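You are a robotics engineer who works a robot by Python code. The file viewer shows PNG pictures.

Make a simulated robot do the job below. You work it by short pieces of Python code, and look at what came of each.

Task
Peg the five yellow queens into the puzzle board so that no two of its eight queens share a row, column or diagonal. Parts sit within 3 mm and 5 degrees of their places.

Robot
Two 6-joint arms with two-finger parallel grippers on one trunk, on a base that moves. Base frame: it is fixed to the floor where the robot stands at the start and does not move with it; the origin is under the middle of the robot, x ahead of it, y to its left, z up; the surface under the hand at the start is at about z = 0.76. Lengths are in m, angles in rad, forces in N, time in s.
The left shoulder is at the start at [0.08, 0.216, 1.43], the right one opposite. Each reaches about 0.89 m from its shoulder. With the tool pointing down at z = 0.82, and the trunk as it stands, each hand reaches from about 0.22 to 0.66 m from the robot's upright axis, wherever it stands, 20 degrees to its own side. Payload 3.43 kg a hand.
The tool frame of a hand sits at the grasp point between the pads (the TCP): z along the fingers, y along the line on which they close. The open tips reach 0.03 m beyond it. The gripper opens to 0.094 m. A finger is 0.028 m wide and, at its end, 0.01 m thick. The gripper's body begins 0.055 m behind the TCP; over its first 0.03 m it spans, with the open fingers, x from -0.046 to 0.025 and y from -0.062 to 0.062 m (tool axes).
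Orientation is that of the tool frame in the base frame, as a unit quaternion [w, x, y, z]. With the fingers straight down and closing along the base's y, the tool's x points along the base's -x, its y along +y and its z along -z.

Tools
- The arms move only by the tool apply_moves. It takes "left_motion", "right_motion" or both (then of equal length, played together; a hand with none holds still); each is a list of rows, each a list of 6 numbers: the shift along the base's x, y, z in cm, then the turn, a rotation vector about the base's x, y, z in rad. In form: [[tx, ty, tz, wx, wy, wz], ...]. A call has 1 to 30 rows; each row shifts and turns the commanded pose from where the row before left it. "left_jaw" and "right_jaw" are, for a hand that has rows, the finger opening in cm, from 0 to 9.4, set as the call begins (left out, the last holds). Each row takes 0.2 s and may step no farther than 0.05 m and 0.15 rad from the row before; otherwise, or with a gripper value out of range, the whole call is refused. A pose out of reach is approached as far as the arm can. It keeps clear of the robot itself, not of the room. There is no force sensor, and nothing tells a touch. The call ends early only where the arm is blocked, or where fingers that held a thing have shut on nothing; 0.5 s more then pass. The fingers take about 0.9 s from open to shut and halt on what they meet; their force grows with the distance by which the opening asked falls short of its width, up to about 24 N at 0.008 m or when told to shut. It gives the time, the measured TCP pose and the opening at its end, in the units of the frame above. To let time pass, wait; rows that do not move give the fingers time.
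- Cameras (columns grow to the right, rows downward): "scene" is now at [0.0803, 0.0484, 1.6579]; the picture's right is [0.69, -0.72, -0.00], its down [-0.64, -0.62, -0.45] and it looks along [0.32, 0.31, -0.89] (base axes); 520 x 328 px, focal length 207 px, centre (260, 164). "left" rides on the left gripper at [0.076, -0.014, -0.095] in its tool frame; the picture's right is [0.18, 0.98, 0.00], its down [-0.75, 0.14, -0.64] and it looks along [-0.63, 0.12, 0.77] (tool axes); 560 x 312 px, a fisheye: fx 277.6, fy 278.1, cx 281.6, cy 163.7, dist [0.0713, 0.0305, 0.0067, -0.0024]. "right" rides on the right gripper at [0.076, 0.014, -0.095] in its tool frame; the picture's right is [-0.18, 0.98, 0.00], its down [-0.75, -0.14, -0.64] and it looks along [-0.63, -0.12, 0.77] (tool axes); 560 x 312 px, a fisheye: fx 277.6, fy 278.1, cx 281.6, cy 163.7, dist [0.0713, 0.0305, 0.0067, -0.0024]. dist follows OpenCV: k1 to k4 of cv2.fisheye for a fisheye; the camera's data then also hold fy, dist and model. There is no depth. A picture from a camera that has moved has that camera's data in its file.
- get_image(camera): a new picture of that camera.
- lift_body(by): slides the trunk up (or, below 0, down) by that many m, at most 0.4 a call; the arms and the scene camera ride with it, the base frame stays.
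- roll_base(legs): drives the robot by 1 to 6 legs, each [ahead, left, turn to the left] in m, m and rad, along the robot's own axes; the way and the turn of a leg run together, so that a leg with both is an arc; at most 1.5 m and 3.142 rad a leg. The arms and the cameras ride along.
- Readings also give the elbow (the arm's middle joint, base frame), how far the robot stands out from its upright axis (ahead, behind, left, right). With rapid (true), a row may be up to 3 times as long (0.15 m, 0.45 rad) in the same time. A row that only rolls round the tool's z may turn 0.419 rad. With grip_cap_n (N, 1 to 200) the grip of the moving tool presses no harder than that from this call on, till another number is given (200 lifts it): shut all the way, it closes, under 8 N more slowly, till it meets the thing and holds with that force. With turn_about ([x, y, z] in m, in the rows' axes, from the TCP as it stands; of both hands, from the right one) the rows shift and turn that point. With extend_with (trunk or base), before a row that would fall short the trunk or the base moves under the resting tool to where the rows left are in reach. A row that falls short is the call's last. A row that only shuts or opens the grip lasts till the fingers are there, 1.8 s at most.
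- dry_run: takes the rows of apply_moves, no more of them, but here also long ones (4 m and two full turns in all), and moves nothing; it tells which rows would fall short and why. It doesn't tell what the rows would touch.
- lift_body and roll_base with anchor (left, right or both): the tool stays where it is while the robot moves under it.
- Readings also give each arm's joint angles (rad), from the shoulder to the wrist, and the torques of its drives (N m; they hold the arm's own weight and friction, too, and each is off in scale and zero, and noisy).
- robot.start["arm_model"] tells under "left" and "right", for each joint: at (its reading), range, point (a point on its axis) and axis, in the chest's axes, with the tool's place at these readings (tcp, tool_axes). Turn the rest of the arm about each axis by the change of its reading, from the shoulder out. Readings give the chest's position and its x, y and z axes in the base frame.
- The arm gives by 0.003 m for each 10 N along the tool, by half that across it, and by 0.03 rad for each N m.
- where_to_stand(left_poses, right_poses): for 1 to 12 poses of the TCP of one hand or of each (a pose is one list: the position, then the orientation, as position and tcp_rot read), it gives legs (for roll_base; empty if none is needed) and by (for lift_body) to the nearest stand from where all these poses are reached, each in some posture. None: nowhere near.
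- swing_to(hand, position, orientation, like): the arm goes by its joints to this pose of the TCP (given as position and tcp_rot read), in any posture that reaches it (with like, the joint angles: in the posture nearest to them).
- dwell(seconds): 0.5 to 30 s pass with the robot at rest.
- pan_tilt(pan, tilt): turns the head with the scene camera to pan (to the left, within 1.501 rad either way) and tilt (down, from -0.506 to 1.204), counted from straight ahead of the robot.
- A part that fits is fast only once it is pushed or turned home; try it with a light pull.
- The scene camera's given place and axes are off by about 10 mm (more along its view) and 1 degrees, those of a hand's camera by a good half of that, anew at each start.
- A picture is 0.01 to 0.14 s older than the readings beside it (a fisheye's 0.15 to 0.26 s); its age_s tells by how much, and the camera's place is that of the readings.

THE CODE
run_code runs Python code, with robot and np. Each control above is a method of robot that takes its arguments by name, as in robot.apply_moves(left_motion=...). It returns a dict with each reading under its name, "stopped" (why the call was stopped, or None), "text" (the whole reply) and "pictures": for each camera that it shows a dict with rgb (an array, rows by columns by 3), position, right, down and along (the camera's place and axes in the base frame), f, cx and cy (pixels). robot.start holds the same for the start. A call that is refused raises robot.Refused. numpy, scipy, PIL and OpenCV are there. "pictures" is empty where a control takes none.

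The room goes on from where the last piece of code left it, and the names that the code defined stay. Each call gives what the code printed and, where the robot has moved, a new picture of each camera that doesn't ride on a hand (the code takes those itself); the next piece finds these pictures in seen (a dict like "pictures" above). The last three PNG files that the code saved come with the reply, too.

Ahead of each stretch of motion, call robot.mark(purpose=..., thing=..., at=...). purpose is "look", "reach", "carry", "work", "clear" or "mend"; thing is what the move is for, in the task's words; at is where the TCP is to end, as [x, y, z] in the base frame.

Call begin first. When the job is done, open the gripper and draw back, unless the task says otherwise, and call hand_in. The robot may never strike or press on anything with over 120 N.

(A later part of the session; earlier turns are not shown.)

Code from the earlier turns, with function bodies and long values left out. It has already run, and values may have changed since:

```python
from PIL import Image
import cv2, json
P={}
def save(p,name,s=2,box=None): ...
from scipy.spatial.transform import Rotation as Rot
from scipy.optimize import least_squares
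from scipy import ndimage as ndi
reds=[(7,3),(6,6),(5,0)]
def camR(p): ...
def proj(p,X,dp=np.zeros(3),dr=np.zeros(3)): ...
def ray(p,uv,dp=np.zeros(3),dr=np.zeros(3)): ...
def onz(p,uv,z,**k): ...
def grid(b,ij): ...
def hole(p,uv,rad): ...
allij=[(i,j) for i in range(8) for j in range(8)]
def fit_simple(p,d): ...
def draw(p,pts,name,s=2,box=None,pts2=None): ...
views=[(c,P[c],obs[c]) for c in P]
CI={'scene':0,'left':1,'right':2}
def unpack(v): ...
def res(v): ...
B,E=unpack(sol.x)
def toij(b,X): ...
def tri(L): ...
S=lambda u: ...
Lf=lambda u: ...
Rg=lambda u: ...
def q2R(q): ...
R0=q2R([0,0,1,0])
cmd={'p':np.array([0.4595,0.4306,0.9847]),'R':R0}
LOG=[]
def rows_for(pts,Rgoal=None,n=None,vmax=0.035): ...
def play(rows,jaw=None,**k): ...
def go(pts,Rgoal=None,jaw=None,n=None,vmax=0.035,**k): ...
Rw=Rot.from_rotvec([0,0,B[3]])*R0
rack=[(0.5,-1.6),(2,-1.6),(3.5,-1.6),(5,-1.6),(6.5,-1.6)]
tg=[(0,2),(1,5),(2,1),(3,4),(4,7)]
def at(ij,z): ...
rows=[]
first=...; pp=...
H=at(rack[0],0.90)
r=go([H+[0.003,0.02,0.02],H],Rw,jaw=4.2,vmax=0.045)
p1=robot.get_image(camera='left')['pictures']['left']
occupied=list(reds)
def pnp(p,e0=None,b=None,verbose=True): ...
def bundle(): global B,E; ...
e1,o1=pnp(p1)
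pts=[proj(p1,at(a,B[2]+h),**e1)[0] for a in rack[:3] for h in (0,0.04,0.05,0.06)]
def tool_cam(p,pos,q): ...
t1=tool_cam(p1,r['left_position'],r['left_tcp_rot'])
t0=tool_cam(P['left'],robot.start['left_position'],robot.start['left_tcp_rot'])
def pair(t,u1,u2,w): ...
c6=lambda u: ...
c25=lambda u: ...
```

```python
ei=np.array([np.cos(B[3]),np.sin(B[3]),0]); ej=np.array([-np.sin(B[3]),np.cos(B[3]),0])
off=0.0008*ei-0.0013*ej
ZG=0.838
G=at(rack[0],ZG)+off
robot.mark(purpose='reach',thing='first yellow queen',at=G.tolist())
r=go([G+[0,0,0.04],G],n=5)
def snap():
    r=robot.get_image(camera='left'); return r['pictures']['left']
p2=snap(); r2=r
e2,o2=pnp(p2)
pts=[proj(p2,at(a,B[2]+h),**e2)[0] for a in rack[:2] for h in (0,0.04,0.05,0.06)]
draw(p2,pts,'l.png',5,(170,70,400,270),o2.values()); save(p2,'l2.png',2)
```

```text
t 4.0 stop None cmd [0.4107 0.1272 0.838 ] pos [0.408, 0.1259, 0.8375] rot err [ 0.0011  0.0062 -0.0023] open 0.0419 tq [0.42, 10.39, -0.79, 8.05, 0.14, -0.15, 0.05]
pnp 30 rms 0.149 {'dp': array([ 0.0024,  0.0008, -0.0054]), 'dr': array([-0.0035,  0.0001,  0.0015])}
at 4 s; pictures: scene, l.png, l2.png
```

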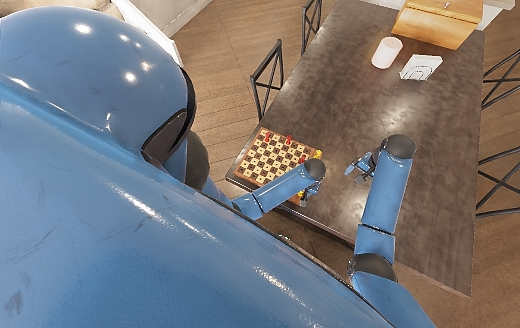

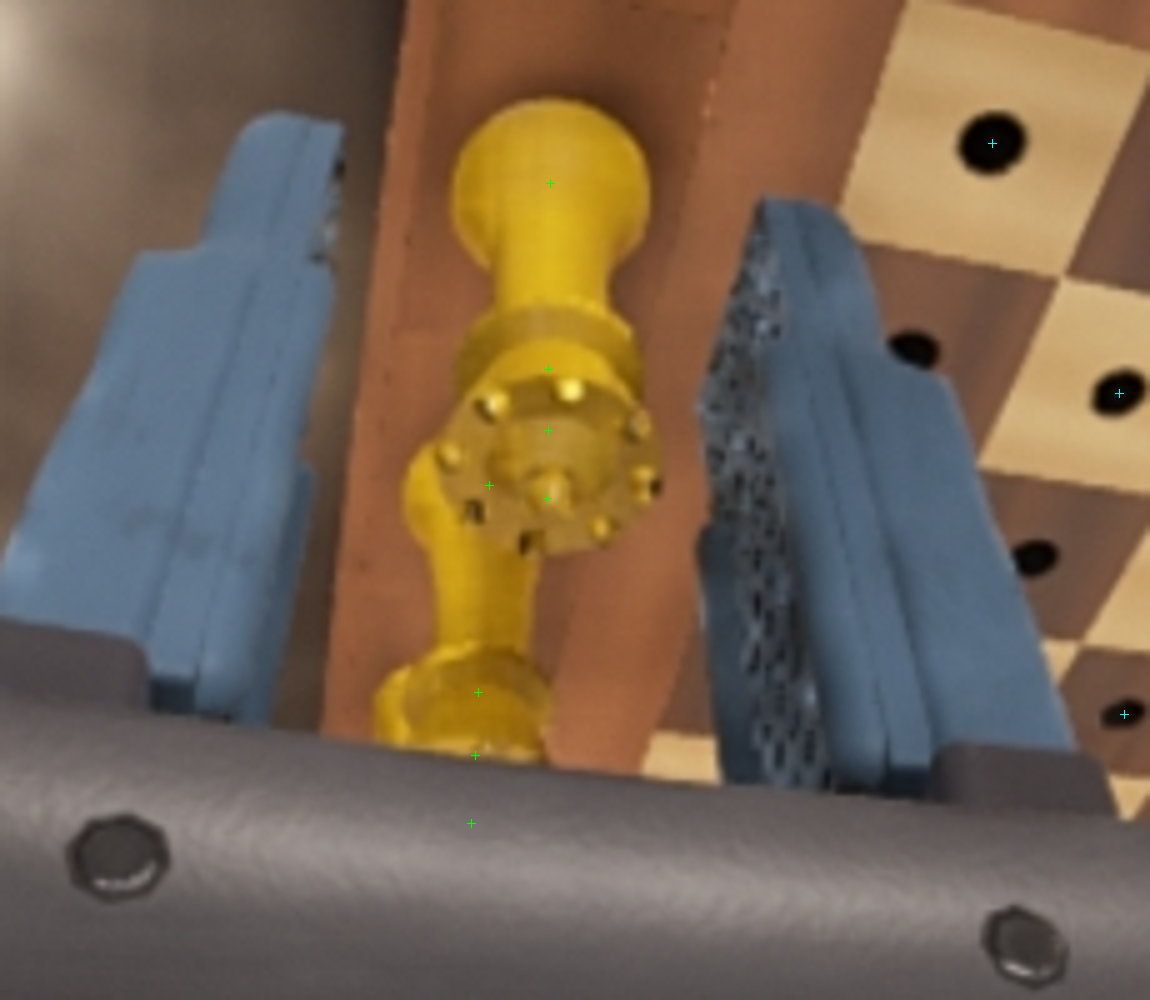

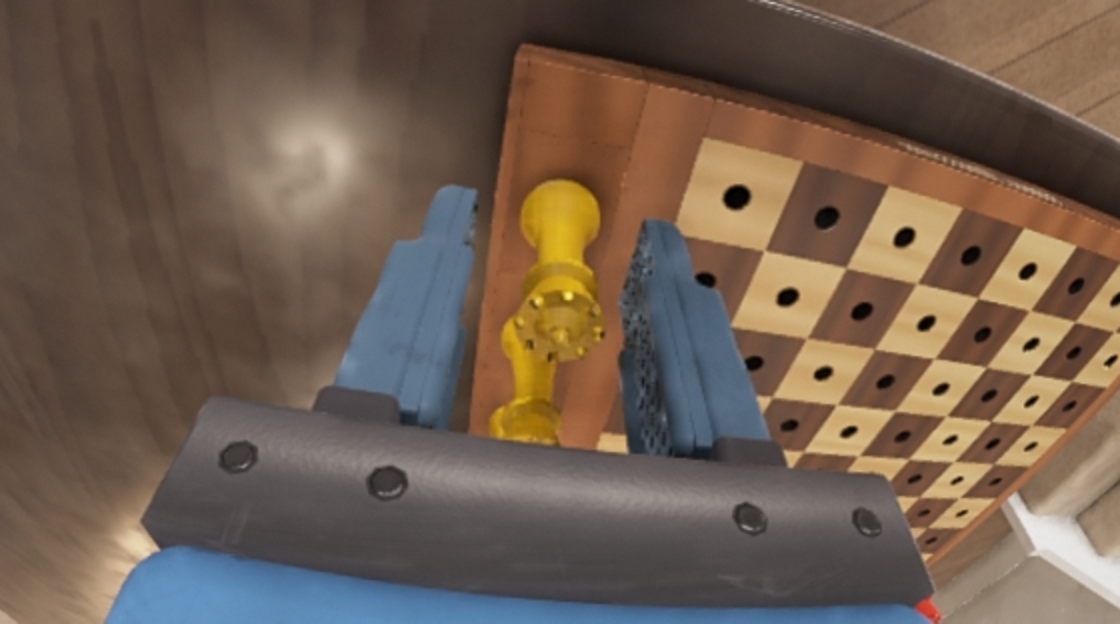

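```python
views.append(('left',p2,o2)); bundle()
def campose(p,e):
    R=camR(p);u,_,vt=np.linalg.svd(R);R=u@vt
    return p['position']+e['dp']@R, Rot.from_rotvec(e['dr']).as_matrix()@R   # c = Rc (X-o)
t2=tool_cam(p2,r2['left_position'],r2['left_tcp_rot']); print(t2['position'],t2['along'])
tm=dict(t1)
for k in ('position','right','down','along'): tm[k]=(t0[k]+t1[k]+t2[k])/3
pair(tm,c6((293,328)),c6((793,413)),0.0419+0.001)
pair(tm,np.array((377.5,177.5))/2-.5,np.array((737.5,237.5))/2-.5,0.094+0.001)
pair(tm,np.array((245,290))/5+[140,70]-.5,np.array((1058,425))/5+[140,70]-.5,0.094+0.001)
ot,Rt=campose(tm,E['left'])
def vtool(p,e):
    o,Rc=campose(p,e); Rtool=Rc.T@Rt
    return o-Rtool@ot,Rtool
for p in (P['left'],p1,p2):
    e,o=pnp(p); T,Rm=vtool(p,e); print(T,(Rot.from_matrix(Rm)*Rw.inv()).as_rotvec())
print('queen in tool',[(Rm.T@(at(rack[0],B[2]+h)-T)) for h in (0,0.045)])
```

```text
B [0.3774 0.1741 0.7822 0.2937 0.0332] 33.17305529671176 [0.0025 0.0022 0.0031 0.0027 0.0001]
{'dp': array([ 0.0033, -0.    , -0.0061]), 'dr': array([-0.0036, -0.001 , -0.0007])} [0.0023 0.0024 0.0033 0.0011 0.0019 0.0022]
[[ 0.0223  0.0294  0.0096 -0.0127  0.0933 -0.0269]
 [ 0.1587 -0.2287  0.3124 -0.9974 -0.7634 -0.5692]
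 [-0.0248  0.0058  0.0263  0.2256  0.2075 -0.041 ]
 [ 0.456  -0.0721 -0.3727  0.6887 -0.5485 -0.5104]
 [-0.5383  0.3004  0.0102  0.123   1.2592  1.0423]]
[ 0.0752 -0.0139 -0.0939] [-0.6323  0.1173  0.7658]
[ 0.0171 -0.0212  0.0267] [0.017  0.0217 0.0266] [0.0171 0.0002 0.0266]
[ 0.0164 -0.0469  0.0269] [0.0164 0.0481 0.0269] [0.0164 0.0006 0.0269]
[-0.0087 -0.0475  0.0288] [-0.0097  0.0475  0.0281] [-0.0092  0.      0.0285]
pnp 27 rms 0.181 {'dp': array([ 0.0035,  0.0005, -0.0054]), 'dr': array([-0.0071, -0.0016, -0.0014])}
[0.4601 0.4313 0.9845] [ 0.0005  0.0044 -0.2944]
pnp 40 rms 0.224 {'dp': array([ 0.0041, -0.0001, -0.0069]), 'dr': array([-0.0024, -0.0001, -0.0004])}
[0.4085 0.1286 0.9009] [ 0.0029  0.0047 -0.0028]
pnp 30 rms 0.149 {'dp': array([ 0.0028,  0.0004, -0.0062]), 'dr': array([-0.0035,  0.0007,  0.0007])}
[0.409  0.1252 0.8371] [ 0.0003  0.0052 -0.0033]
queen in tool [array([-0.0008,  0.0027,  0.0549]), array([-0.0006,  0.0028,  0.0099])]
at 4 s; pictures: none, as the robot has not moved
```

```python
ei=np.array([np.cos(B[3]),np.sin(B[3]),0]); ej=np.array([-np.sin(B[3]),np.cos(B[3]),0])
PADC=np.array([0.003,0.0003,0.0])
def look(ij=None,name='l.png'):
    p=snap(); e,o=pnp(p,verbose=False); T,Rm=vtool(p,e)
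    print(' vis TCP',T,'minus cmd mm',((T-cmd['p'])*1000).round(1),'rot',(Rot.from_matrix(Rm)*Rw.inv()).as_rotvec(),len(o))
    V=dict(p=p,e=e,o=o,T=T,R=Rm)
    if ij is not None:
        print(' hole in tool mm',(Rm.T@(at(ij,B[2])-T)*1000).round(2))
        draw(p,[proj(p,at(ij,B[2]+h),**e)[0] for h in (0,0.06)],name,5,(170,50,400,250),o.values())
    return V
G=cmd['p']+0.0035*ei+0.0025*ej
robot.mark(purpose='reach',thing='first yellow queen',at=G.tolist())
r=go([G],n=2,jaw=3.0)
V=look(rack[0])
```

```text
t 5.0 stop None cmd [0.4134 0.1306 0.838 ] pos [0.4109, 0.1285, 0.8389] rot err [ 0.0011  0.0062 -0.0023] open 0.03 tq [0.2, 10.61, -0.82, 7.84, 0.11, -0.1, 0.04]
 vis TCP [0.4116 0.1289 0.8361] minus cmd mm [-1.8 -1.7 -1.9] rot [ 0.0004  0.0065 -0.0028] 32
 hole in tool mm [ 2.71 -0.1  53.92]
at 5 s; pictures: scene, l.png
```

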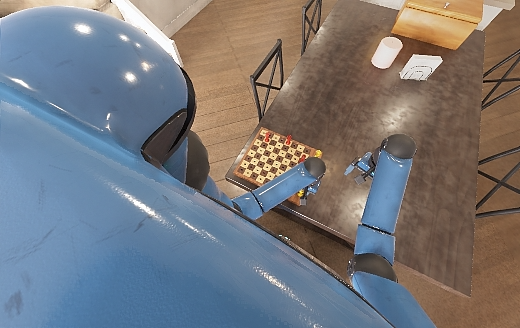

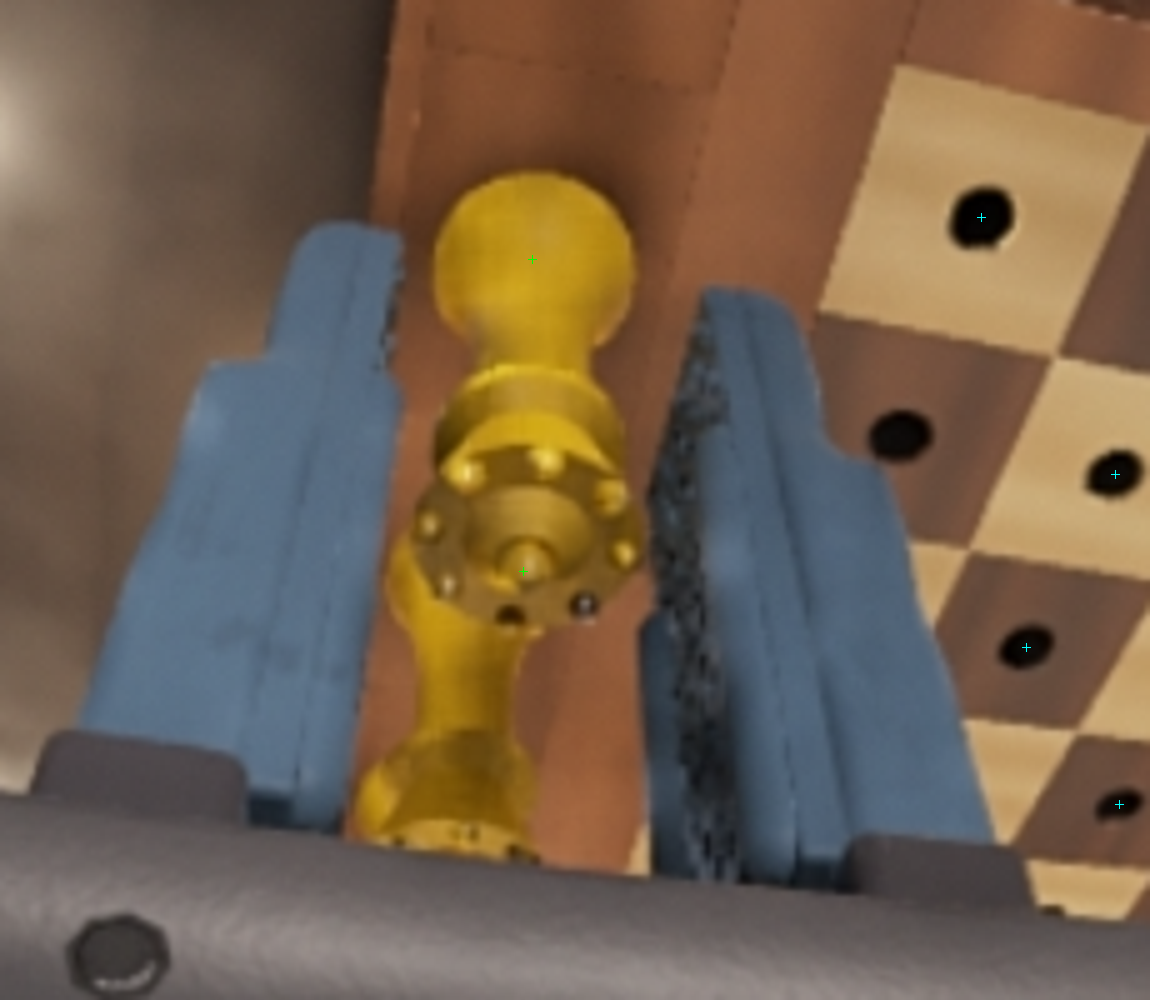

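```python
Va=V
r=play([[0]*6],jaw=0)
V=look(rack[0]); Vg=V
```

```text
t 5.8 stop None cmd [0.4134 0.1306 0.838 ] pos [0.4112, 0.1285, 0.8386] rot err [ 0.0011  0.0062 -0.0023] open 0.0194 tq [0.24, 10.31, -0.89, 7.77, 0.08, -0.05, 0.06]
 vis TCP [0.4117 0.1288 0.837 ] minus cmd mm [-1.7 -1.8 -1. ] rot [-0.0003  0.0053 -0.0036] 34
 hole in tool mm [ 2.86  0.08 54.79]
at 6 s; pictures: scene, l.png
```

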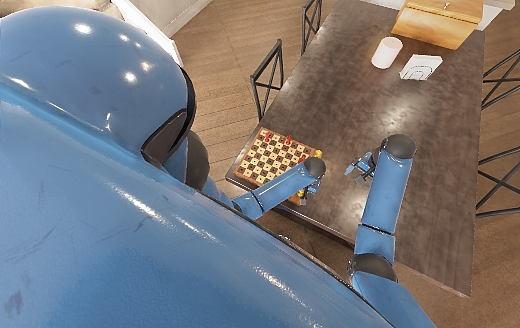

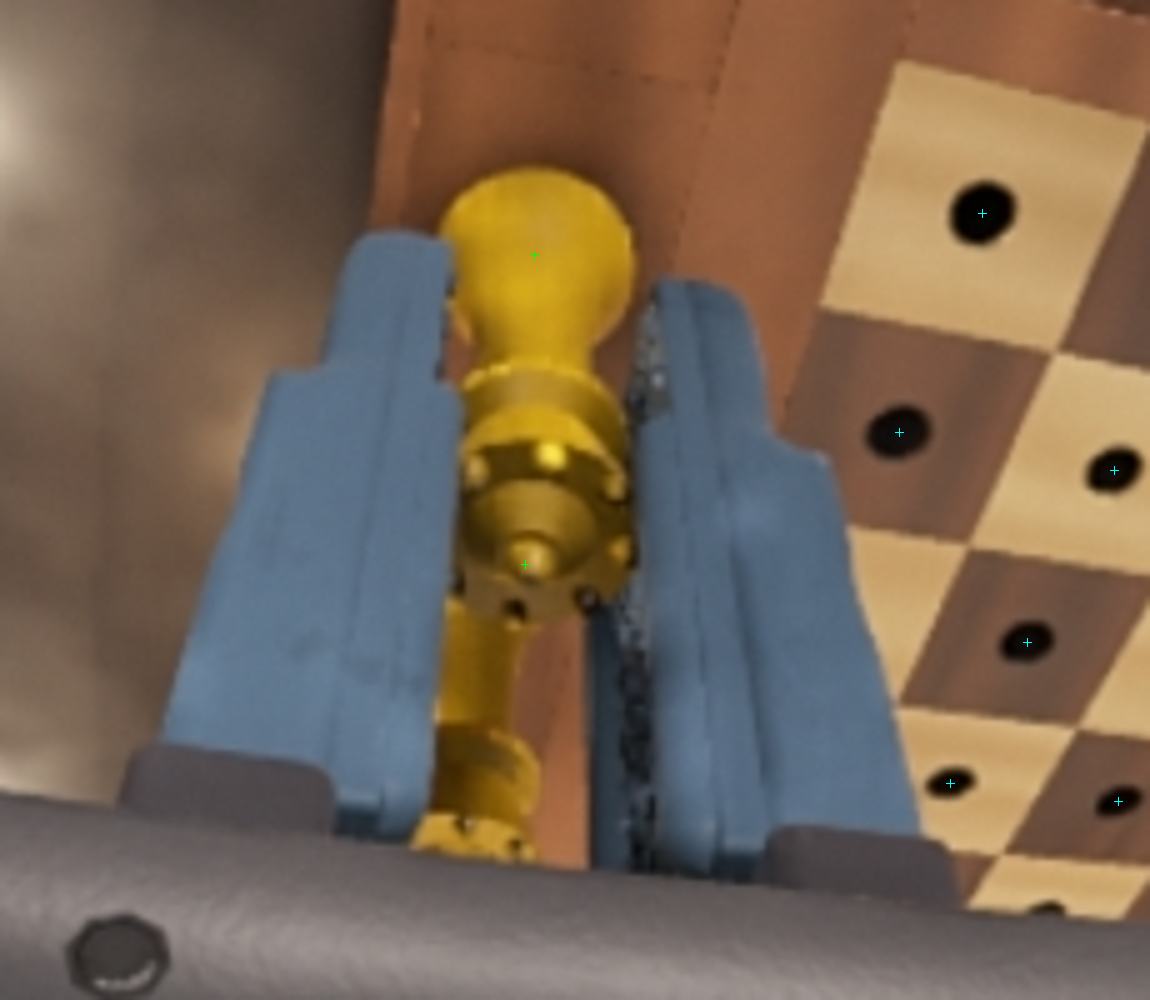

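```python
import time
def snap():
    time.sleep(0.3)
    r=robot.get_image(camera='left'); return r['pictures']['left']
robot.mark(purpose='carry',thing='first yellow queen',at=at(tg[0],ZG).tolist())
r=go([cmd['p']+[0,0,0.03]],n=4)
V=look(rack[0]); Vl=V
save(V['p'],'l2.png',2)
pr=robot.get_image(camera='right')['pictures']['right']; save(pr,'r.png',5,(380,0,560,130))
```

```text
t 7.0 stop None cmd [0.4134 0.1306 0.868 ] pos [0.4131, 0.1305, 0.8692] rot err [ 0.0011  0.0062 -0.0023] open 0.0194 tq [-0.15, 9.76, -0.88, 7.93, 0.04, -0.06, 0.09]
 vis TCP [0.4132 0.1291 0.8652] minus cmd mm [-0.2 -1.5 -2.8] rot [ 0.0001  0.005  -0.003 ] 39
 hole in tool mm [ 4.26  0.17 83.05]
at 7 s; pictures: scene, l.png, l2.png, r.png
```

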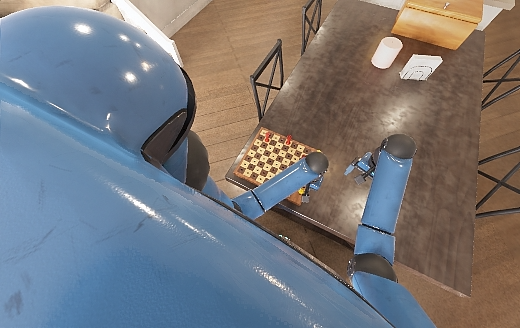

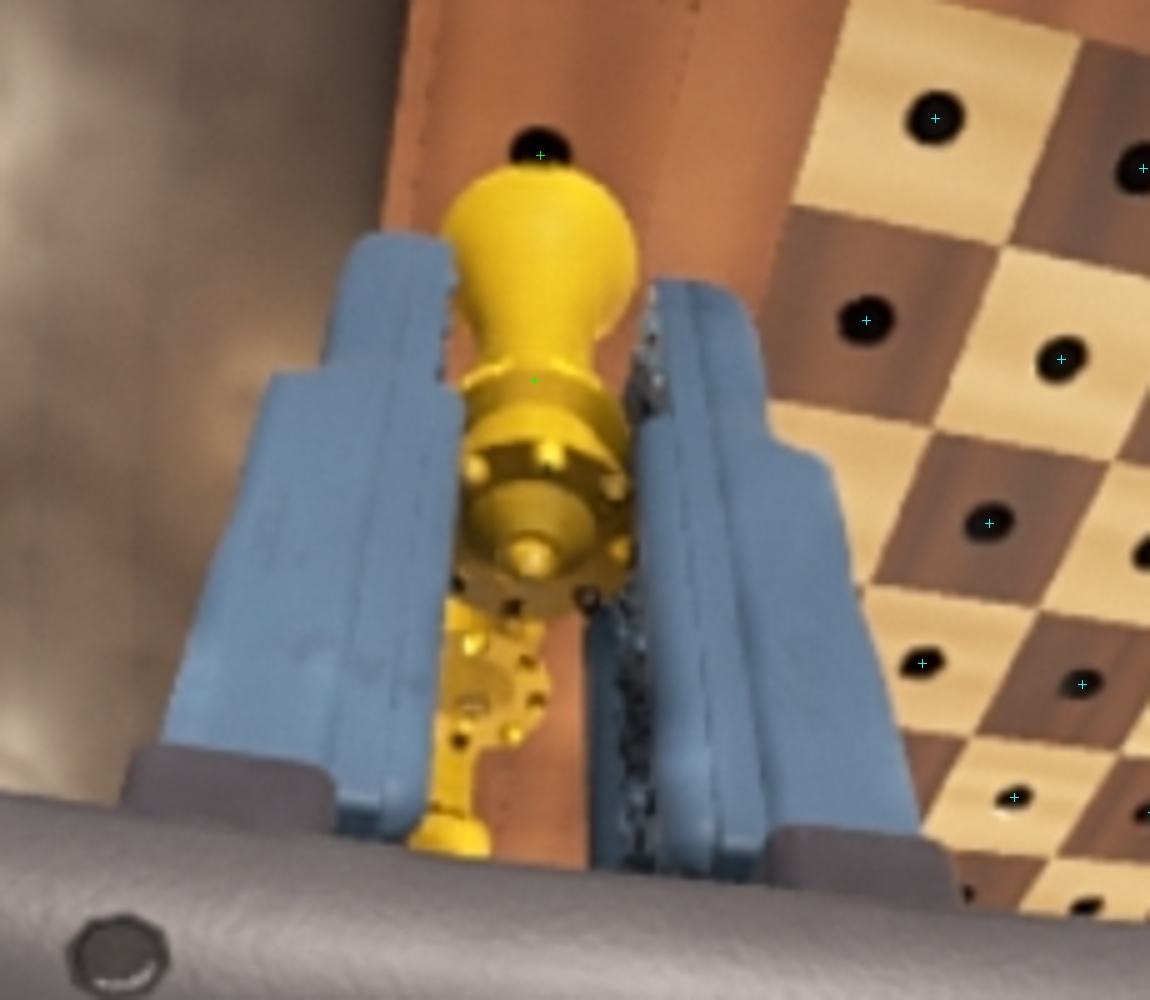

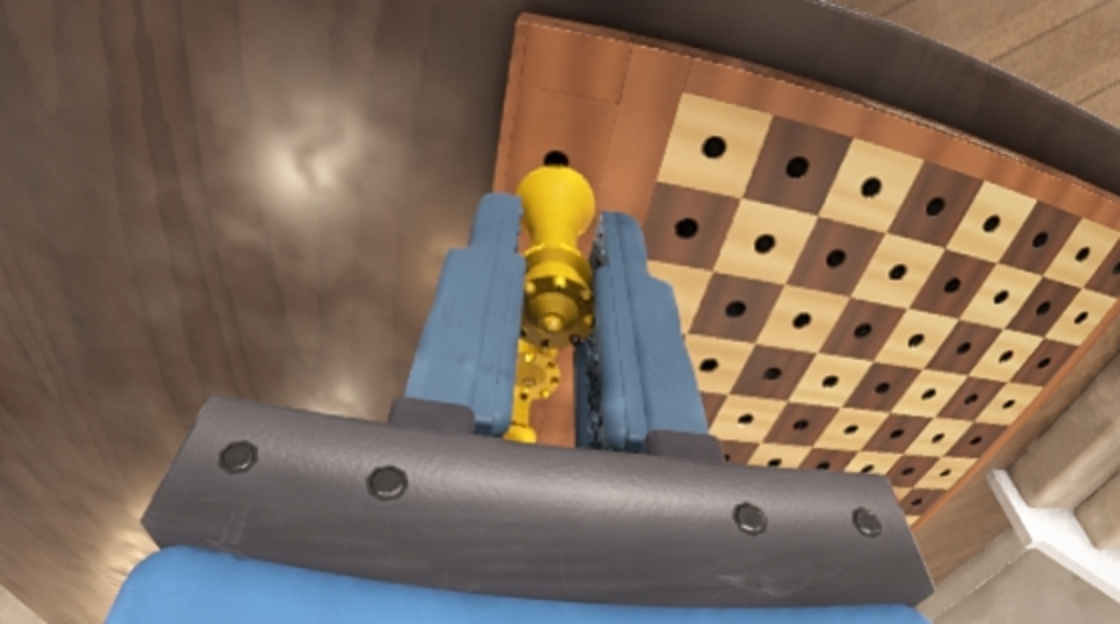

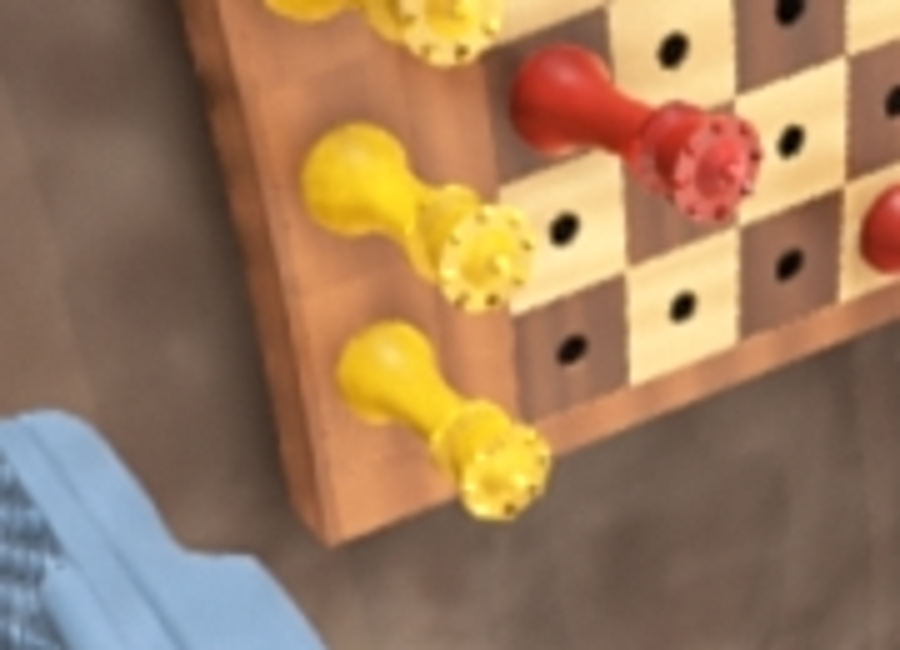

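```python
corn=[(i+.5,j+.5) for i in range(7) for j in range(7)]
def feats(p,e):
    g=p['rgb'].astype(np.float32).mean(2); rgb=p['rgb'].astype(float); H,W=g.shape; o={}
    gs=cv2.GaussianBlur(g,(0,0),0.8)
    for k in corn:
        u=proj(p,grid(B,k),**e)[0]
        q=proj(p,grid(B,np.array(k)+0.22*np.array([[1,1],[-1,-1],[1,-1],[-1,1]])),**e)
        if q.min()<3 or q[:,0].max()>W-4 or q[:,1].max()>H-4: continue
        c=np.array([rgb[int(round(y)),int(round(x))] for x,y in q]); v=c.mean(1)
        if (c[:,0]-c[:,2]).min()<15 or (c[:,2]/c[:,0]).min()<0.35: continue
        con=abs(v[0]+v[1]-v[2]-v[3])/2
        if con<35 or abs(v[0]-v[1])>0.4*con or abs(v[2]-v[3])>0.4*con: continue
        w=int(np.clip(np.linalg.norm(q-u,axis=1).min()*0.8,3,7))
        if u.min()<w+3 or u[0]>W-w-4 or u[1]>H-w-4: continue
        h=cv2.cornerSubPix(gs,np.float32([[u]]),(w,w),(-1,-1),(3,40,0.001))[0,0]
        if np.linalg.norm(h-u)<0.9: o[k]=h.astype(float)
    return o
def pnp2(p):
    e,o=pnp(p,verbose=False); o=dict(o); o.update(feats(p,e))
    ks=list(o); uv=np.array([o[k] for k in ks])
    s=least_squares(lambda v:np.r_[(proj(p,grid(B,ks),v[:3],v[3:])-uv).ravel()/0.2,(v[3:]-E['left']['dr'])/0.001],np.r_[e['dp'],e['dr']],loss='soft_l1',f_scale=2,x_scale=0.01)
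    return dict(dp=s.x[:3],dr=s.x[3:]),o,np.std(s.fun[:-3])*0.2
pics=[P['left'],p1,p2,Va['p'],Vg['p'],Vl['p']]
views=[v for v in views if v[0]!='left']
for p in pics:
    e,o,s=pnp2(p); views.append(('left',p,o)); print(len(o),s,e, p['right'],p['along'])
bundle()
ot,Rt=campose(tm,E['left'])
pair(tm,np.array((377.5,177.5))/2-.5,np.array((737.5,237.5))/2-.5,0.094+0.001)
pair(tm,np.array((245,290))/5+[140,70]-.5,np.array((1058,425))/5+[140,70]-.5,0.094+0.001)
def foot(p,z,c0=(0.003,0.0),rad=None,ang=(-55,85),ret=False):
    rgb=p['rgb'].astype(float); Y=(rgb[...,1]-rgb[...,2])
    c=np.array(c0,float)
    for it in range(2):
        pts=[]
        for a in np.radians(np.arange(ang[0],ang[1]+1,4)):
            rr=np.linspace(0.008,0.0145,66); X=np.c_[c[0]+rr*np.cos(a),c[1]+rr*np.sin(a),np.full_like(rr,z)]
            uv=proj(tm,X,**E['left'])
            col=np.c_[[ndi.map_coordinates(rgb[...,k],[uv[:,1],uv[:,0]],order=1) for k in range(3)]].T
            d=np.linalg.norm(ndi.gaussian_filter1d(col,3,axis=0,order=1),axis=1)
            k=d.argmax(); w=np.clip(d-0.6*d[k],0,None)*(abs(np.arange(66)-k)<12); r_=(w*rr).sum()/w.sum()
            pts.append(c+r_*np.array([np.cos(a),np.sin(a)]))
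        pts=np.array(pts)
        s=least_squares(lambda v:(np.linalg.norm(pts-v[:2],axis=1)-(v[2] if rad is None else rad))*1000,np.r_[c,0.011],loss='soft_l1',f_scale=0.1,x_scale=0.001)
        c=s.x[:2]
    return np.r_[s.x*1000,np.std(s.fun)]
for p in pics[2:]:
    e,o,s=pnp2(p); T,Rm=vtool(p,e); h=Rm.T@(at(rack[0],B[2])-T); print(T,h*1000,foot(p,0.0545,c0=(0.002,0.001)))
```

```text
48 0.1530416126479896 {'dp': array([ 0.0036, -0.0006, -0.0056]), 'dr': array([-0.004 , -0.0016, -0.0009])} [-0.1838  0.983  -0.0011] [ 0.6316  0.1173 -0.7664]
70 0.15622761649592143 {'dp': array([ 0.0038, -0.0001, -0.0064]), 'dr': array([-0.0032, -0.0016, -0.0009])} [-0.4589  0.8885  0.0035] [ 0.5672  0.2959 -0.7686]
54 0.15110861491751695 {'dp': array([ 0.0027,  0.0002, -0.0058]), 'dr': array([-0.0039, -0.0004,  0.0002])} [-0.4581  0.8889  0.0028] [ 0.5672  0.2947 -0.769 ]
58 0.1543563683641408 {'dp': array([ 0.0032, -0.0017, -0.0052]), 'dr': array([-0.0046, -0.0007,  0.0005])} [-0.458   0.8889  0.0027] [ 0.5672  0.2946 -0.769 ]
61 0.17359015006753553 {'dp': array([ 0.0033, -0.0011, -0.0058]), 'dr': array([-0.0041, -0.0001,  0.0003])} [-0.4581  0.8889  0.0028] [ 0.567   0.2947 -0.7691]
71 0.17976095891451502 {'dp': array([ 0.0029, -0.0024, -0.004 ]), 'dr': array([-0.0046,  0.0005, -0.0006])} [-0.4594  0.8882  0.0025] [ 0.5676  0.2958 -0.7683]
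B [0.3787 0.1742 0.783  0.2944 0.0331] 33.088597386653824 [0.0024 0.0022 0.0031 0.0025 0.0001]
{'dp': array([ 0.0028,  0.0004, -0.0048]), 'dr': array([-0.0043, -0.0009,  0.0004])} [0.0023 0.0024 0.0032 0.0007 0.0017 0.002 ]
[[ 0.0282  0.025   0.0149 -0.0165  0.0913 -0.0151]
 [-0.0079  0.0184  0.0314  0.2511  0.1799 -0.0379]
 [ 0.0124  0.037  -0.02   -0.6015 -1.2184 -0.8221]
 [ 0.5101  0.649  -0.5718  1.3804 -1.6259 -1.1569]
 [-0.4201  1.1738 -0.3326  0.7697  0.305   0.4547]
 [ 0.0396 -0.5596  0.1177 -0.7307  0.0746  0.884 ]
 [ 0.129  -0.049  -0.4193 -0.0034  0.6287  0.5855]
 [-0.206  -1.2428  1.1859 -1.0375  1.7883  0.0775]]
[ 0.0153 -0.0473  0.0276] [0.0154 0.0477 0.0276] [0.0154 0.0002 0.0276]
[-0.0098 -0.0478  0.0296] [-0.0108  0.0472  0.0289] [-0.0103 -0.0003  0.0292]
[0.4094 0.1257 0.8379] [-1.543   2.2244 54.9115] [-2.0535  2.4797 12.1518  0.0975]
[0.4118 0.1292 0.8371] [ 1.8068 -0.4471 54.1883] [ 0.9689 -0.2276 12.2154  0.0813]
[0.4122 0.1293 0.8377] [ 2.1303 -0.424  54.7268] [ 1.412  -0.2883 12.2368  0.0948]
[0.4136 0.1296 0.8659] [ 3.5155 -0.352  82.9434] [ 2.132  -0.1579 12.2106  0.0878]
at 7 s; pictures: none, as the robot has not moved
```

```python
ei=np.array([np.cos(B[3]),np.sin(B[3]),0]); ej=np.array([-np.sin(B[3]),np.cos(B[3]),0])
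PADC=np.array([0.0023,-0.0003,0.0])
def look(ij=None,name='l.png',zf=None):
    p=snap(); e,o,s=pnp2(p); T,Rm=vtool(p,e)
    print(' vis TCP',T,'minus cmd mm',((T-cmd['p'])*1000).round(1),'rot',(Rot.from_matrix(Rm)*Rw.inv()).as_rotvec(),len(o),round(s,2))
    V=dict(p=p,e=e,o=o,T=T,R=Rm)
    if ij is not None:
        V['h']=Rm.T@(at(ij,B[2])-T); print(' hole in tool mm',(V['h']*1000).round(2))
        draw(p,[proj(p,at(ij,B[2]+h),**e)[0] for h in (0,0.06)],name,4,(160,40,410,250),o.values())
    if zf is not None:
        f=foot(p,zf,c0=(0.002,0)); V['f']=np.array([f[0]/1000+0.0007,f[1]/1000-0.0002,zf])
        V['err']=T+Rm@V['f']-at(ij,B[2])
        print(' foot',f,' foot-hole (base) mm',(V['err']*1000).round(2))
    return V
ZF=0.0546
D=at(tg[0],B[2]+0.019)-Vl['R']@np.array([0.003,-0.00035,ZF])+np.array([0.001,0.0013,0.0005])
robot.mark(purpose='carry',thing='first yellow queen',at=(D-[0,0,0.019]).tolist())
c=cmd['p']
r=go([c*0.2+D*0.8+[0,0,0.012],D+[0,0,0.005],D],n=7)
V=look(tg[0],zf=ZF)
```

```text
t 8.8 stop None cmd [0.3636 0.24   0.857 ] pos [0.3635, 0.2404, 0.8557] rot err [ 0.0008  0.0082 -0.0023] open 0.0194 tq [0.01, 7.25, -0.92, 7.9, 0.08, -0.11, 0.1]
 vis TCP [0.363  0.2403 0.8555] minus cmd mm [-0.6  0.2 -1.6] rot [ 0.0018  0.0073 -0.0029] 35 0.16
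 hole in tool mm [ 3.62 -1.91 72.52]
 foot [ 1.7986  0.0015 12.343   0.3906]  foot-hole (base) mm [ 0.72  1.93 17.92]
at 9 s; pictures: scene, l.png
```

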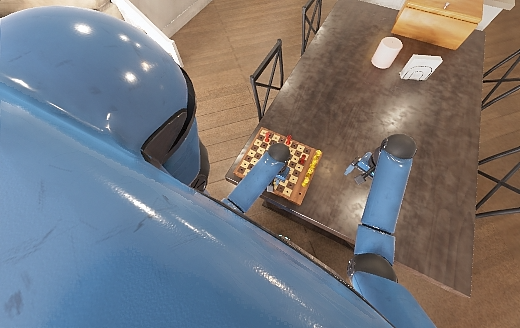

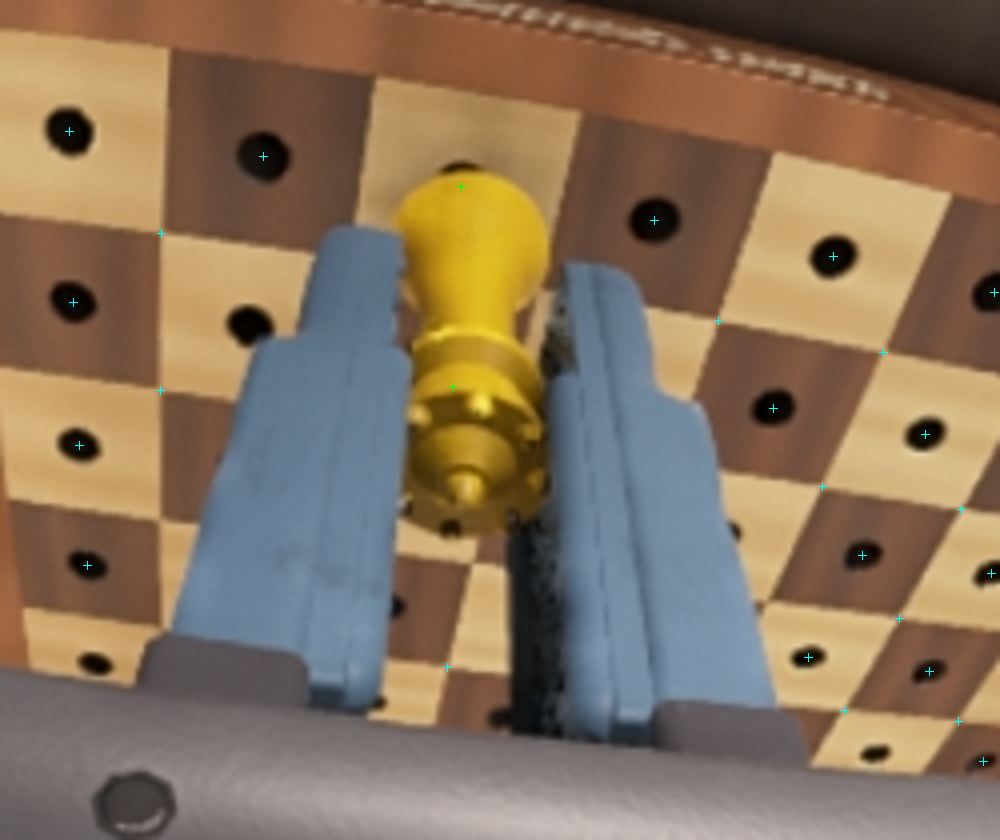

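```python
tip=np.array([0.0029,-0.0003,ZF+0.01])
def tiperr(V,ij,tip):
    e=V['T']+V['R']@tip-at(ij,B[2]); e[2]+=0.01; print(' tip err mm',(e*1000).round(2)); return e
e=tiperr(V,tg[0],tip)
r=go([cmd['p']+[-e[0],-e[1],-0.002]],n=2)
V=look(tg[0],zf=ZF); e=tiperr(V,tg[0],tip)
```

```text
tip err mm [ 0.29  1.74 17.93]
t 9.5 stop None cmd [0.3633 0.2383 0.855 ] pos [0.3643, 0.2384, 0.8537] rot err [ 0.0008  0.0082 -0.0023] open 0.0194 tq [0.1, 6.51, -0.83, 7.68, 0.13, 0.03, 0.07]
 vis TCP [0.3637 0.2391 0.8549] minus cmd mm [ 0.4  0.8 -0.1] rot [ 0.0021  0.0072 -0.0031] 35 0.16
 hole in tool mm [ 3.97 -0.56 71.99]
 foot [ 1.3707  0.0135 12.6957  0.4269]  foot-hole (base) mm [ 1.83  0.86 17.38]
 tip err mm [ 1.    0.54 17.38]
at 10 s; pictures: scene, l.png
```

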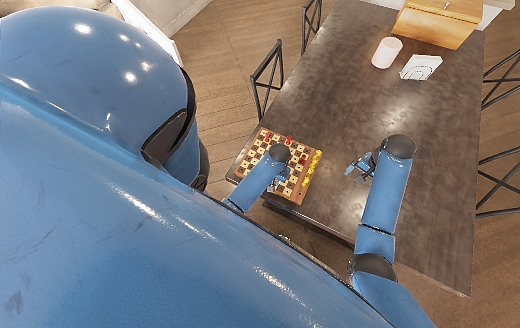

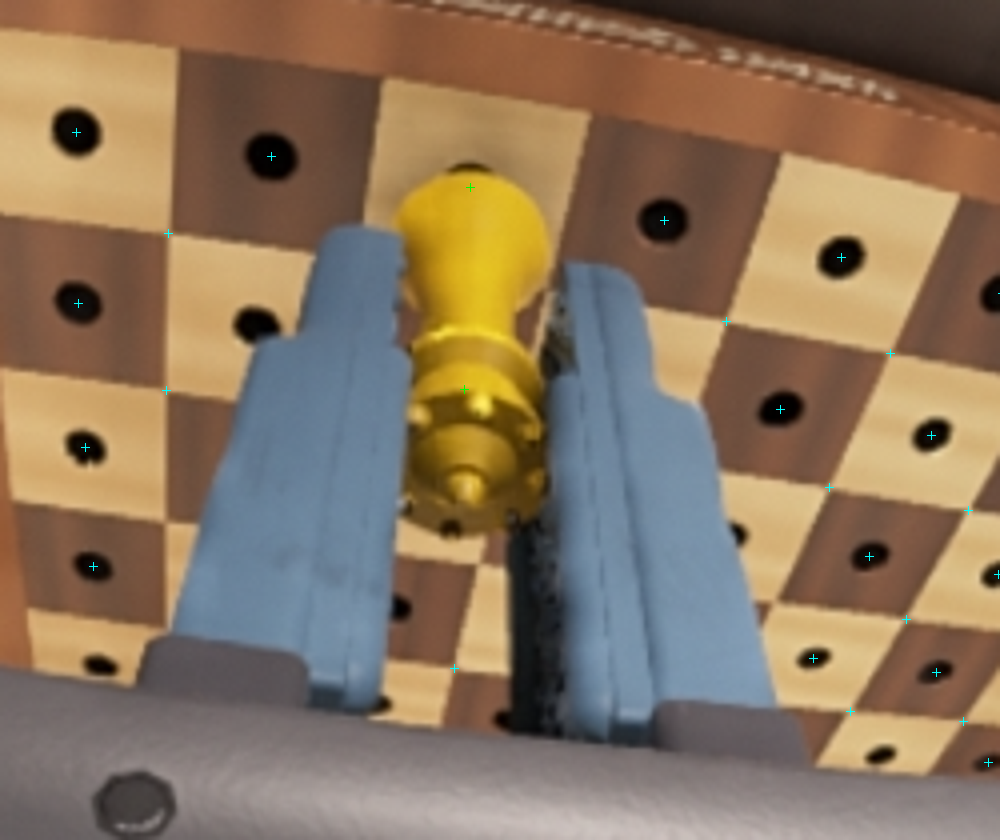

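```python
def foot(p,z,c0=(0.002,0.0),rad=0.0122,ang=(-55,85),ret=False):
    rgb=p['rgb'].astype(float); Y=(rgb[...,0]+rgb[...,1])/2-1.55*rgb[...,2]
    c=np.array(c0,float)
    for it in range(3):
        pts=[]
        for a in np.radians(np.arange(ang[0],ang[1]+1,4)):
            rr=np.linspace(0.009,0.0155,66); X=np.c_[c[0]+rr*np.cos(a),c[1]+rr*np.sin(a),np.full_like(rr,z)]
            uv=proj(tm,X,**E['left'])
            d=-ndi.gaussian_filter1d(ndi.map_coordinates(Y,[uv[:,1],uv[:,0]],order=1),3,order=1)
            k=d.argmax(); w=np.clip(d-0.5*d[k],0,None)*(abs(np.arange(66)-k)<14)+1e-9; r_=(w*rr).sum()/w.sum()
            pts.append(c+r_*np.array([np.cos(a),np.sin(a)]))
        pts=np.array(pts)
        s=least_squares(lambda v:(np.linalg.norm(pts-v[:2],axis=1)-(v[2] if rad is None else rad))*1000,np.r_[c,0.0122],loss='soft_l1',f_scale=0.1,x_scale=0.001)
        c=s.x[:2]
    return np.r_[s.x*1000,np.std(s.fun)]
for p in (Va['p'],Vg['p'],Vl['p'],V['p']): print(foot(p,ZF),foot(p,ZF,rad=None))
r=play([[-0.04,-0.04,-0.15,0,0,0],[-0.01,0,-0.25,0,0,0],[0,0,-0.25,0,0,0],[0,0,-0.2,0,0,0]])
V=look(tg[0],zf=ZF); e=tiperr(V,tg[0],tip)
```

```text
[ 0.5689 -0.2615 12.2     0.1882] [ 0.8314 -0.2271 11.9915  0.1787]
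[ 1.1827 -0.3059 12.2     0.1631] [ 1.542  -0.2972 11.8969  0.1463]
[ 1.8409 -0.2912 12.2     0.2596] [ 2.3467 -0.1918 11.7801  0.2335]
[ 1.8429 -0.1967 12.2     0.4103] [ 2.1303 -0.1344 11.9596  0.3926]
t 10.7 stop None cmd [0.3628 0.2379 0.8465] pos [0.3642, 0.239, 0.8459] rot err [ 0.0008  0.0082 -0.0023] open 0.0186 tq [0.23, 7.12, -0.83, 7.67, 0.11, -0.07, 0.06]
 vis TCP [0.3638 0.2385 0.8468] minus cmd mm [1.  0.6 0.2] rot [ 0.0016  0.0086 -0.0026] 34 0.17
 hole in tool mm [ 3.86  0.06 63.87]
 foot [ 2.593  -0.2157 12.2     0.0741]  foot-hole (base) mm [ 0.76 -0.31  9.26]
 tip err mm [ 1.01 -0.07  9.26]
at 11 s; pictures: scene, l.png
```

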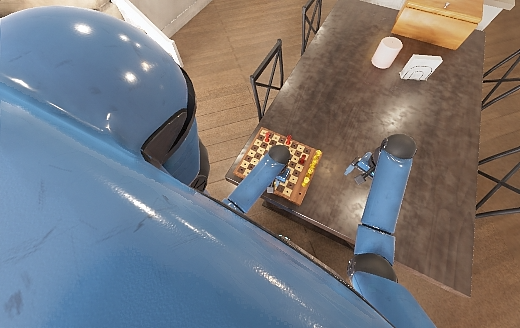

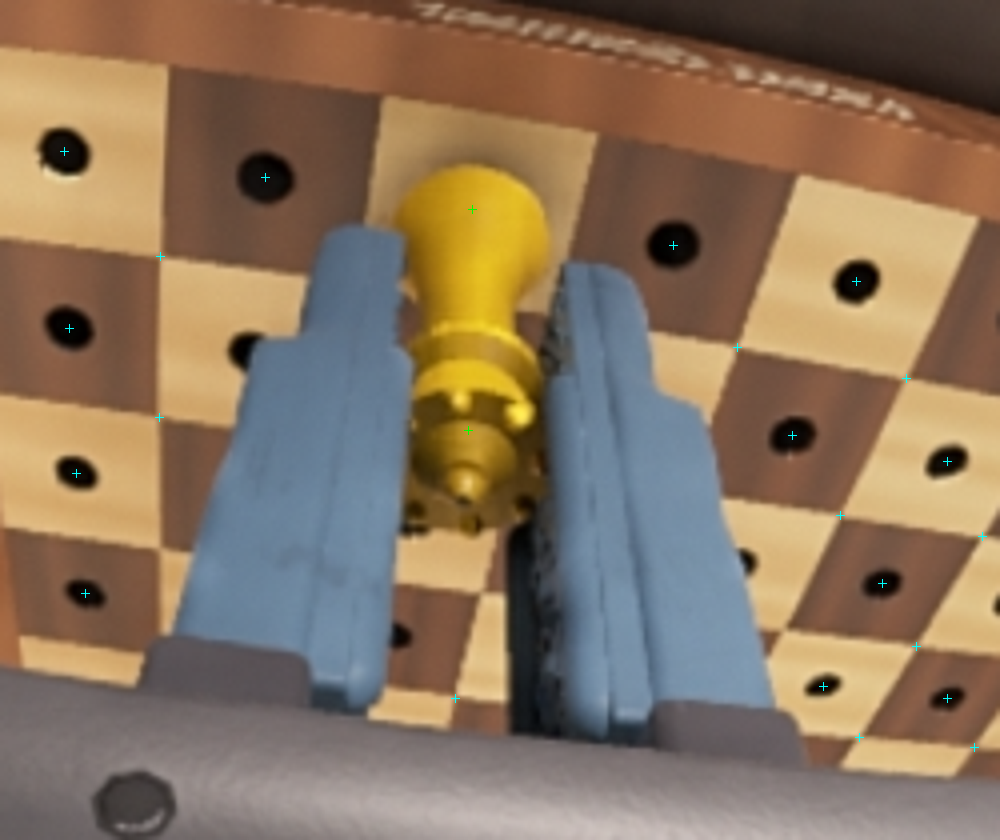

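```python
robot.mark(purpose='work',thing='first yellow queen',at=(cmd['p']+[-0.0006,0,-0.012]).tolist())
r=play([[-0.04,0,-0.3,0,0,0],[-0.02,0,-0.4,0,0,0],[0,0,-0.3,0,0,0],[0,0,-0.2,0,0,0]])
V=look(tg[0],zf=ZF); e=tiperr(V,tg[0],tip)
```

```text
t 11.7 stop None cmd [0.3622 0.2379 0.8345] pos [0.3631, 0.2375, 0.8365] rot err [-0.0029  0.0056 -0.0023] open 0.0186 tq [0.76, 4.29, -0.85, 5.54, -0.31, 0.17, 0.05]
 vis TCP [0.3636 0.238  0.8365] minus cmd mm [1.5 0.1 2. ] rot [ 0.0012  0.0061 -0.0033] 31 0.15
 hole in tool mm [ 3.79  0.58 53.58]
 foot [ 1.6628  0.2955 12.2     0.0996]  foot-hole (base) mm [ 1.5  -0.05 -1.03]
 tip err mm [ 1.04 -0.57 -1.03]
at 12 s; pictures: scene, l.png
```

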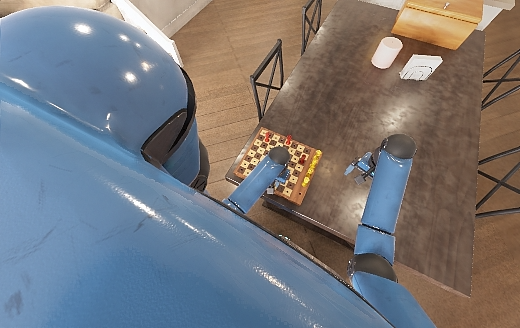

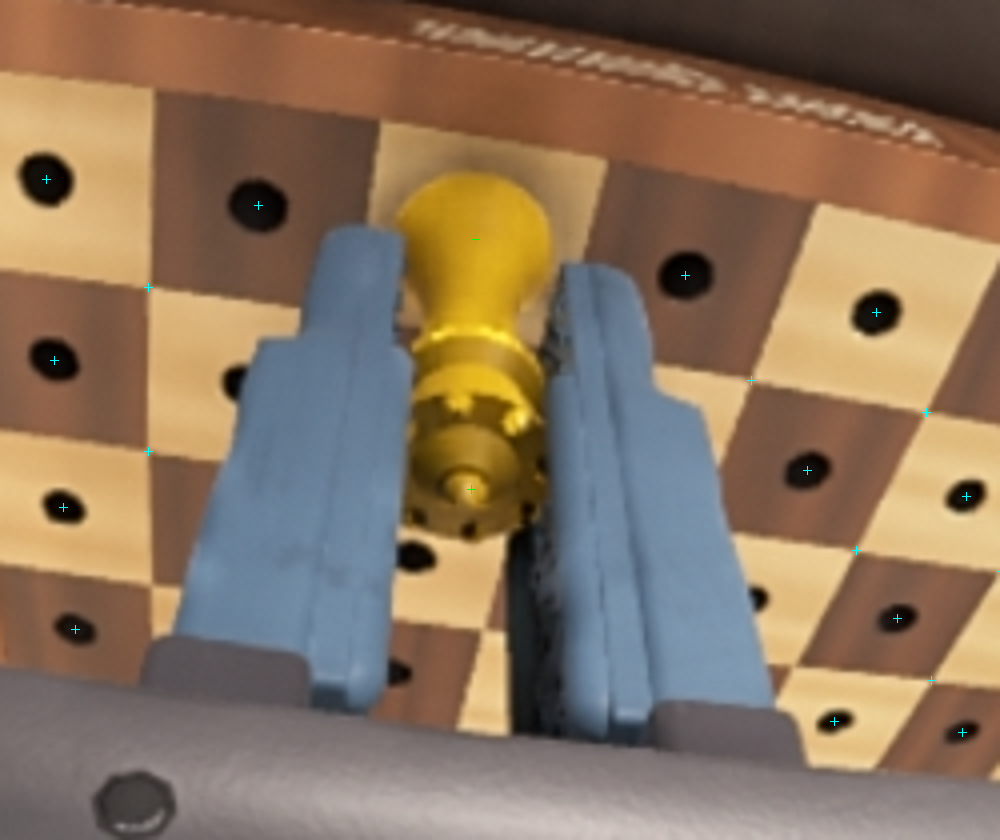

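```python
Vp=V
robot.mark(purpose='work',thing='first yellow queen',at=(cmd['p']+[0,0,0.004]).tolist())
r=play([[0,0,0.2,0,0,0],[0,0,0.22,0,0,0]])
V=look(tg[0],zf=ZF)
for k in range(4): print(robot.get_image(camera='left').get('left_joint torques'))
```

```text
t 12.6 stop None cmd [0.3622 0.2379 0.8387] pos [0.3633, 0.2388, 0.8384] rot err [-0.0012  0.0079 -0.0023] open 0.0186 tq [0.22, 6.95, -0.85, 8.12, 0.08, -0.02, 0.05]
 vis TCP [0.3636 0.238  0.8375] minus cmd mm [ 1.5  0.1 -1.2] rot [ 0.0022  0.0076 -0.0023] 31 0.18
 hole in tool mm [ 3.74  0.47 54.57]
 foot [ 1.4864  0.3263 12.2     0.1061]  foot-hole (base) mm [ 1.58  0.12 -0.05]
None
None
None
None
at 13 s; pictures: scene, l.png
```

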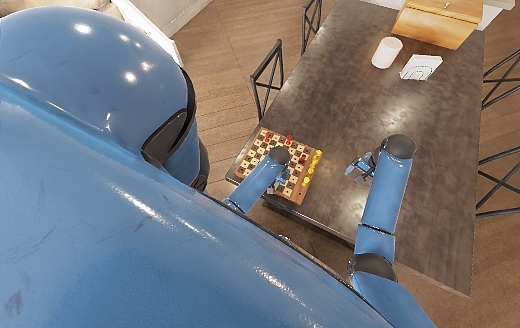

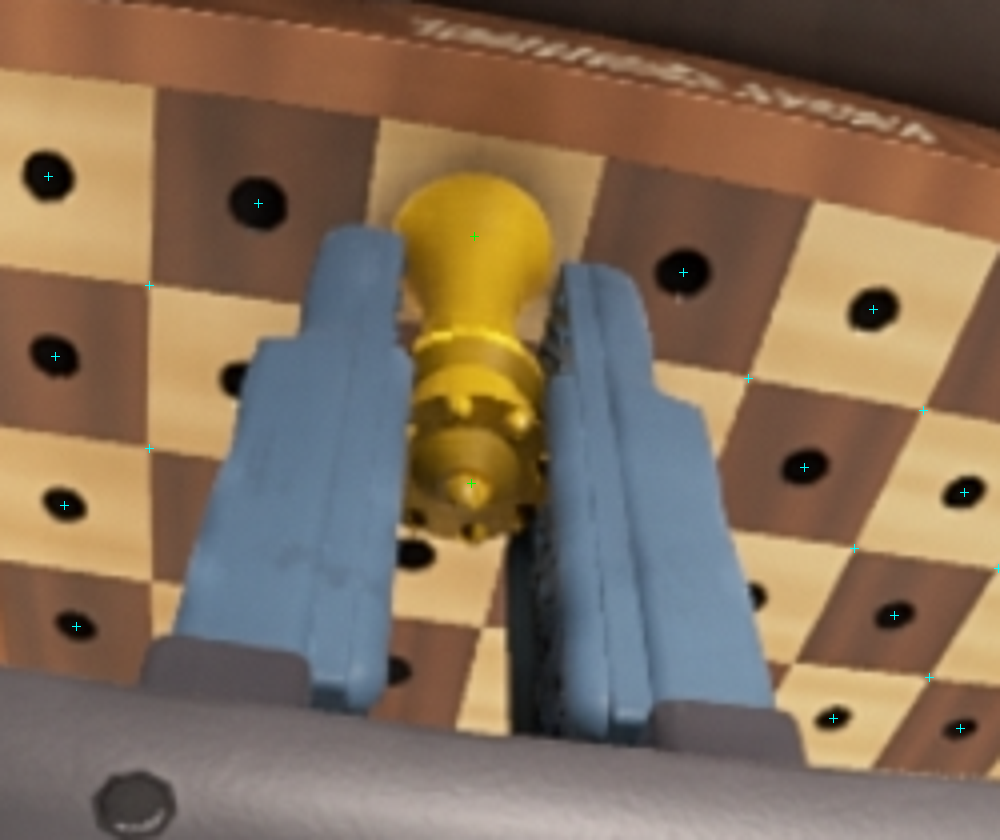

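```python
Vq=V
robot.mark(purpose='work',thing='first yellow queen',at=(cmd['p']+[-0.0003,0,-0.0075]).tolist())
r=play([[-0.03,0,-0.25,0,0,0],[0,0,-0.3,0,0,0],[0,0,-0.2,0,0,0]])
V=look(tg[0],zf=ZF); Vp2=V
def strip(Vs,name='c.png',box=(245,70,315,185),s=5):
    ims=[np.array(Image.fromarray(v['p']['rgb']).crop(box).resize(((box[2]-box[0])*s,(box[3]-box[1])*s),Image.BICUBIC)) for v in Vs]
    Image.fromarray(np.hstack(ims)).save(name)
strip([Vg,Vp,Vq,Vp2])
```

```text
t 13.7 stop None cmd [0.3619 0.2379 0.8312] pos [0.3643, 0.2378, 0.8373] rot err [ 0.002   0.0003 -0.0023] open 0.0186 tq [0.25, 2.77, -0.8, 4.08, 0.29, 0.64, 0.04]
 vis TCP [0.3631 0.2383 0.8362] minus cmd mm [1.2 0.4 4.9] rot [ 0.0033  0.0018 -0.003 ] 30 0.16
 hole in tool mm [ 3.6   0.14 53.24]
 foot [ 1.4656  0.56   12.2     0.1156]  foot-hole (base) mm [ 1.31  0.63 -1.36]
at 14 s; pictures: scene, l.png, c.png
```

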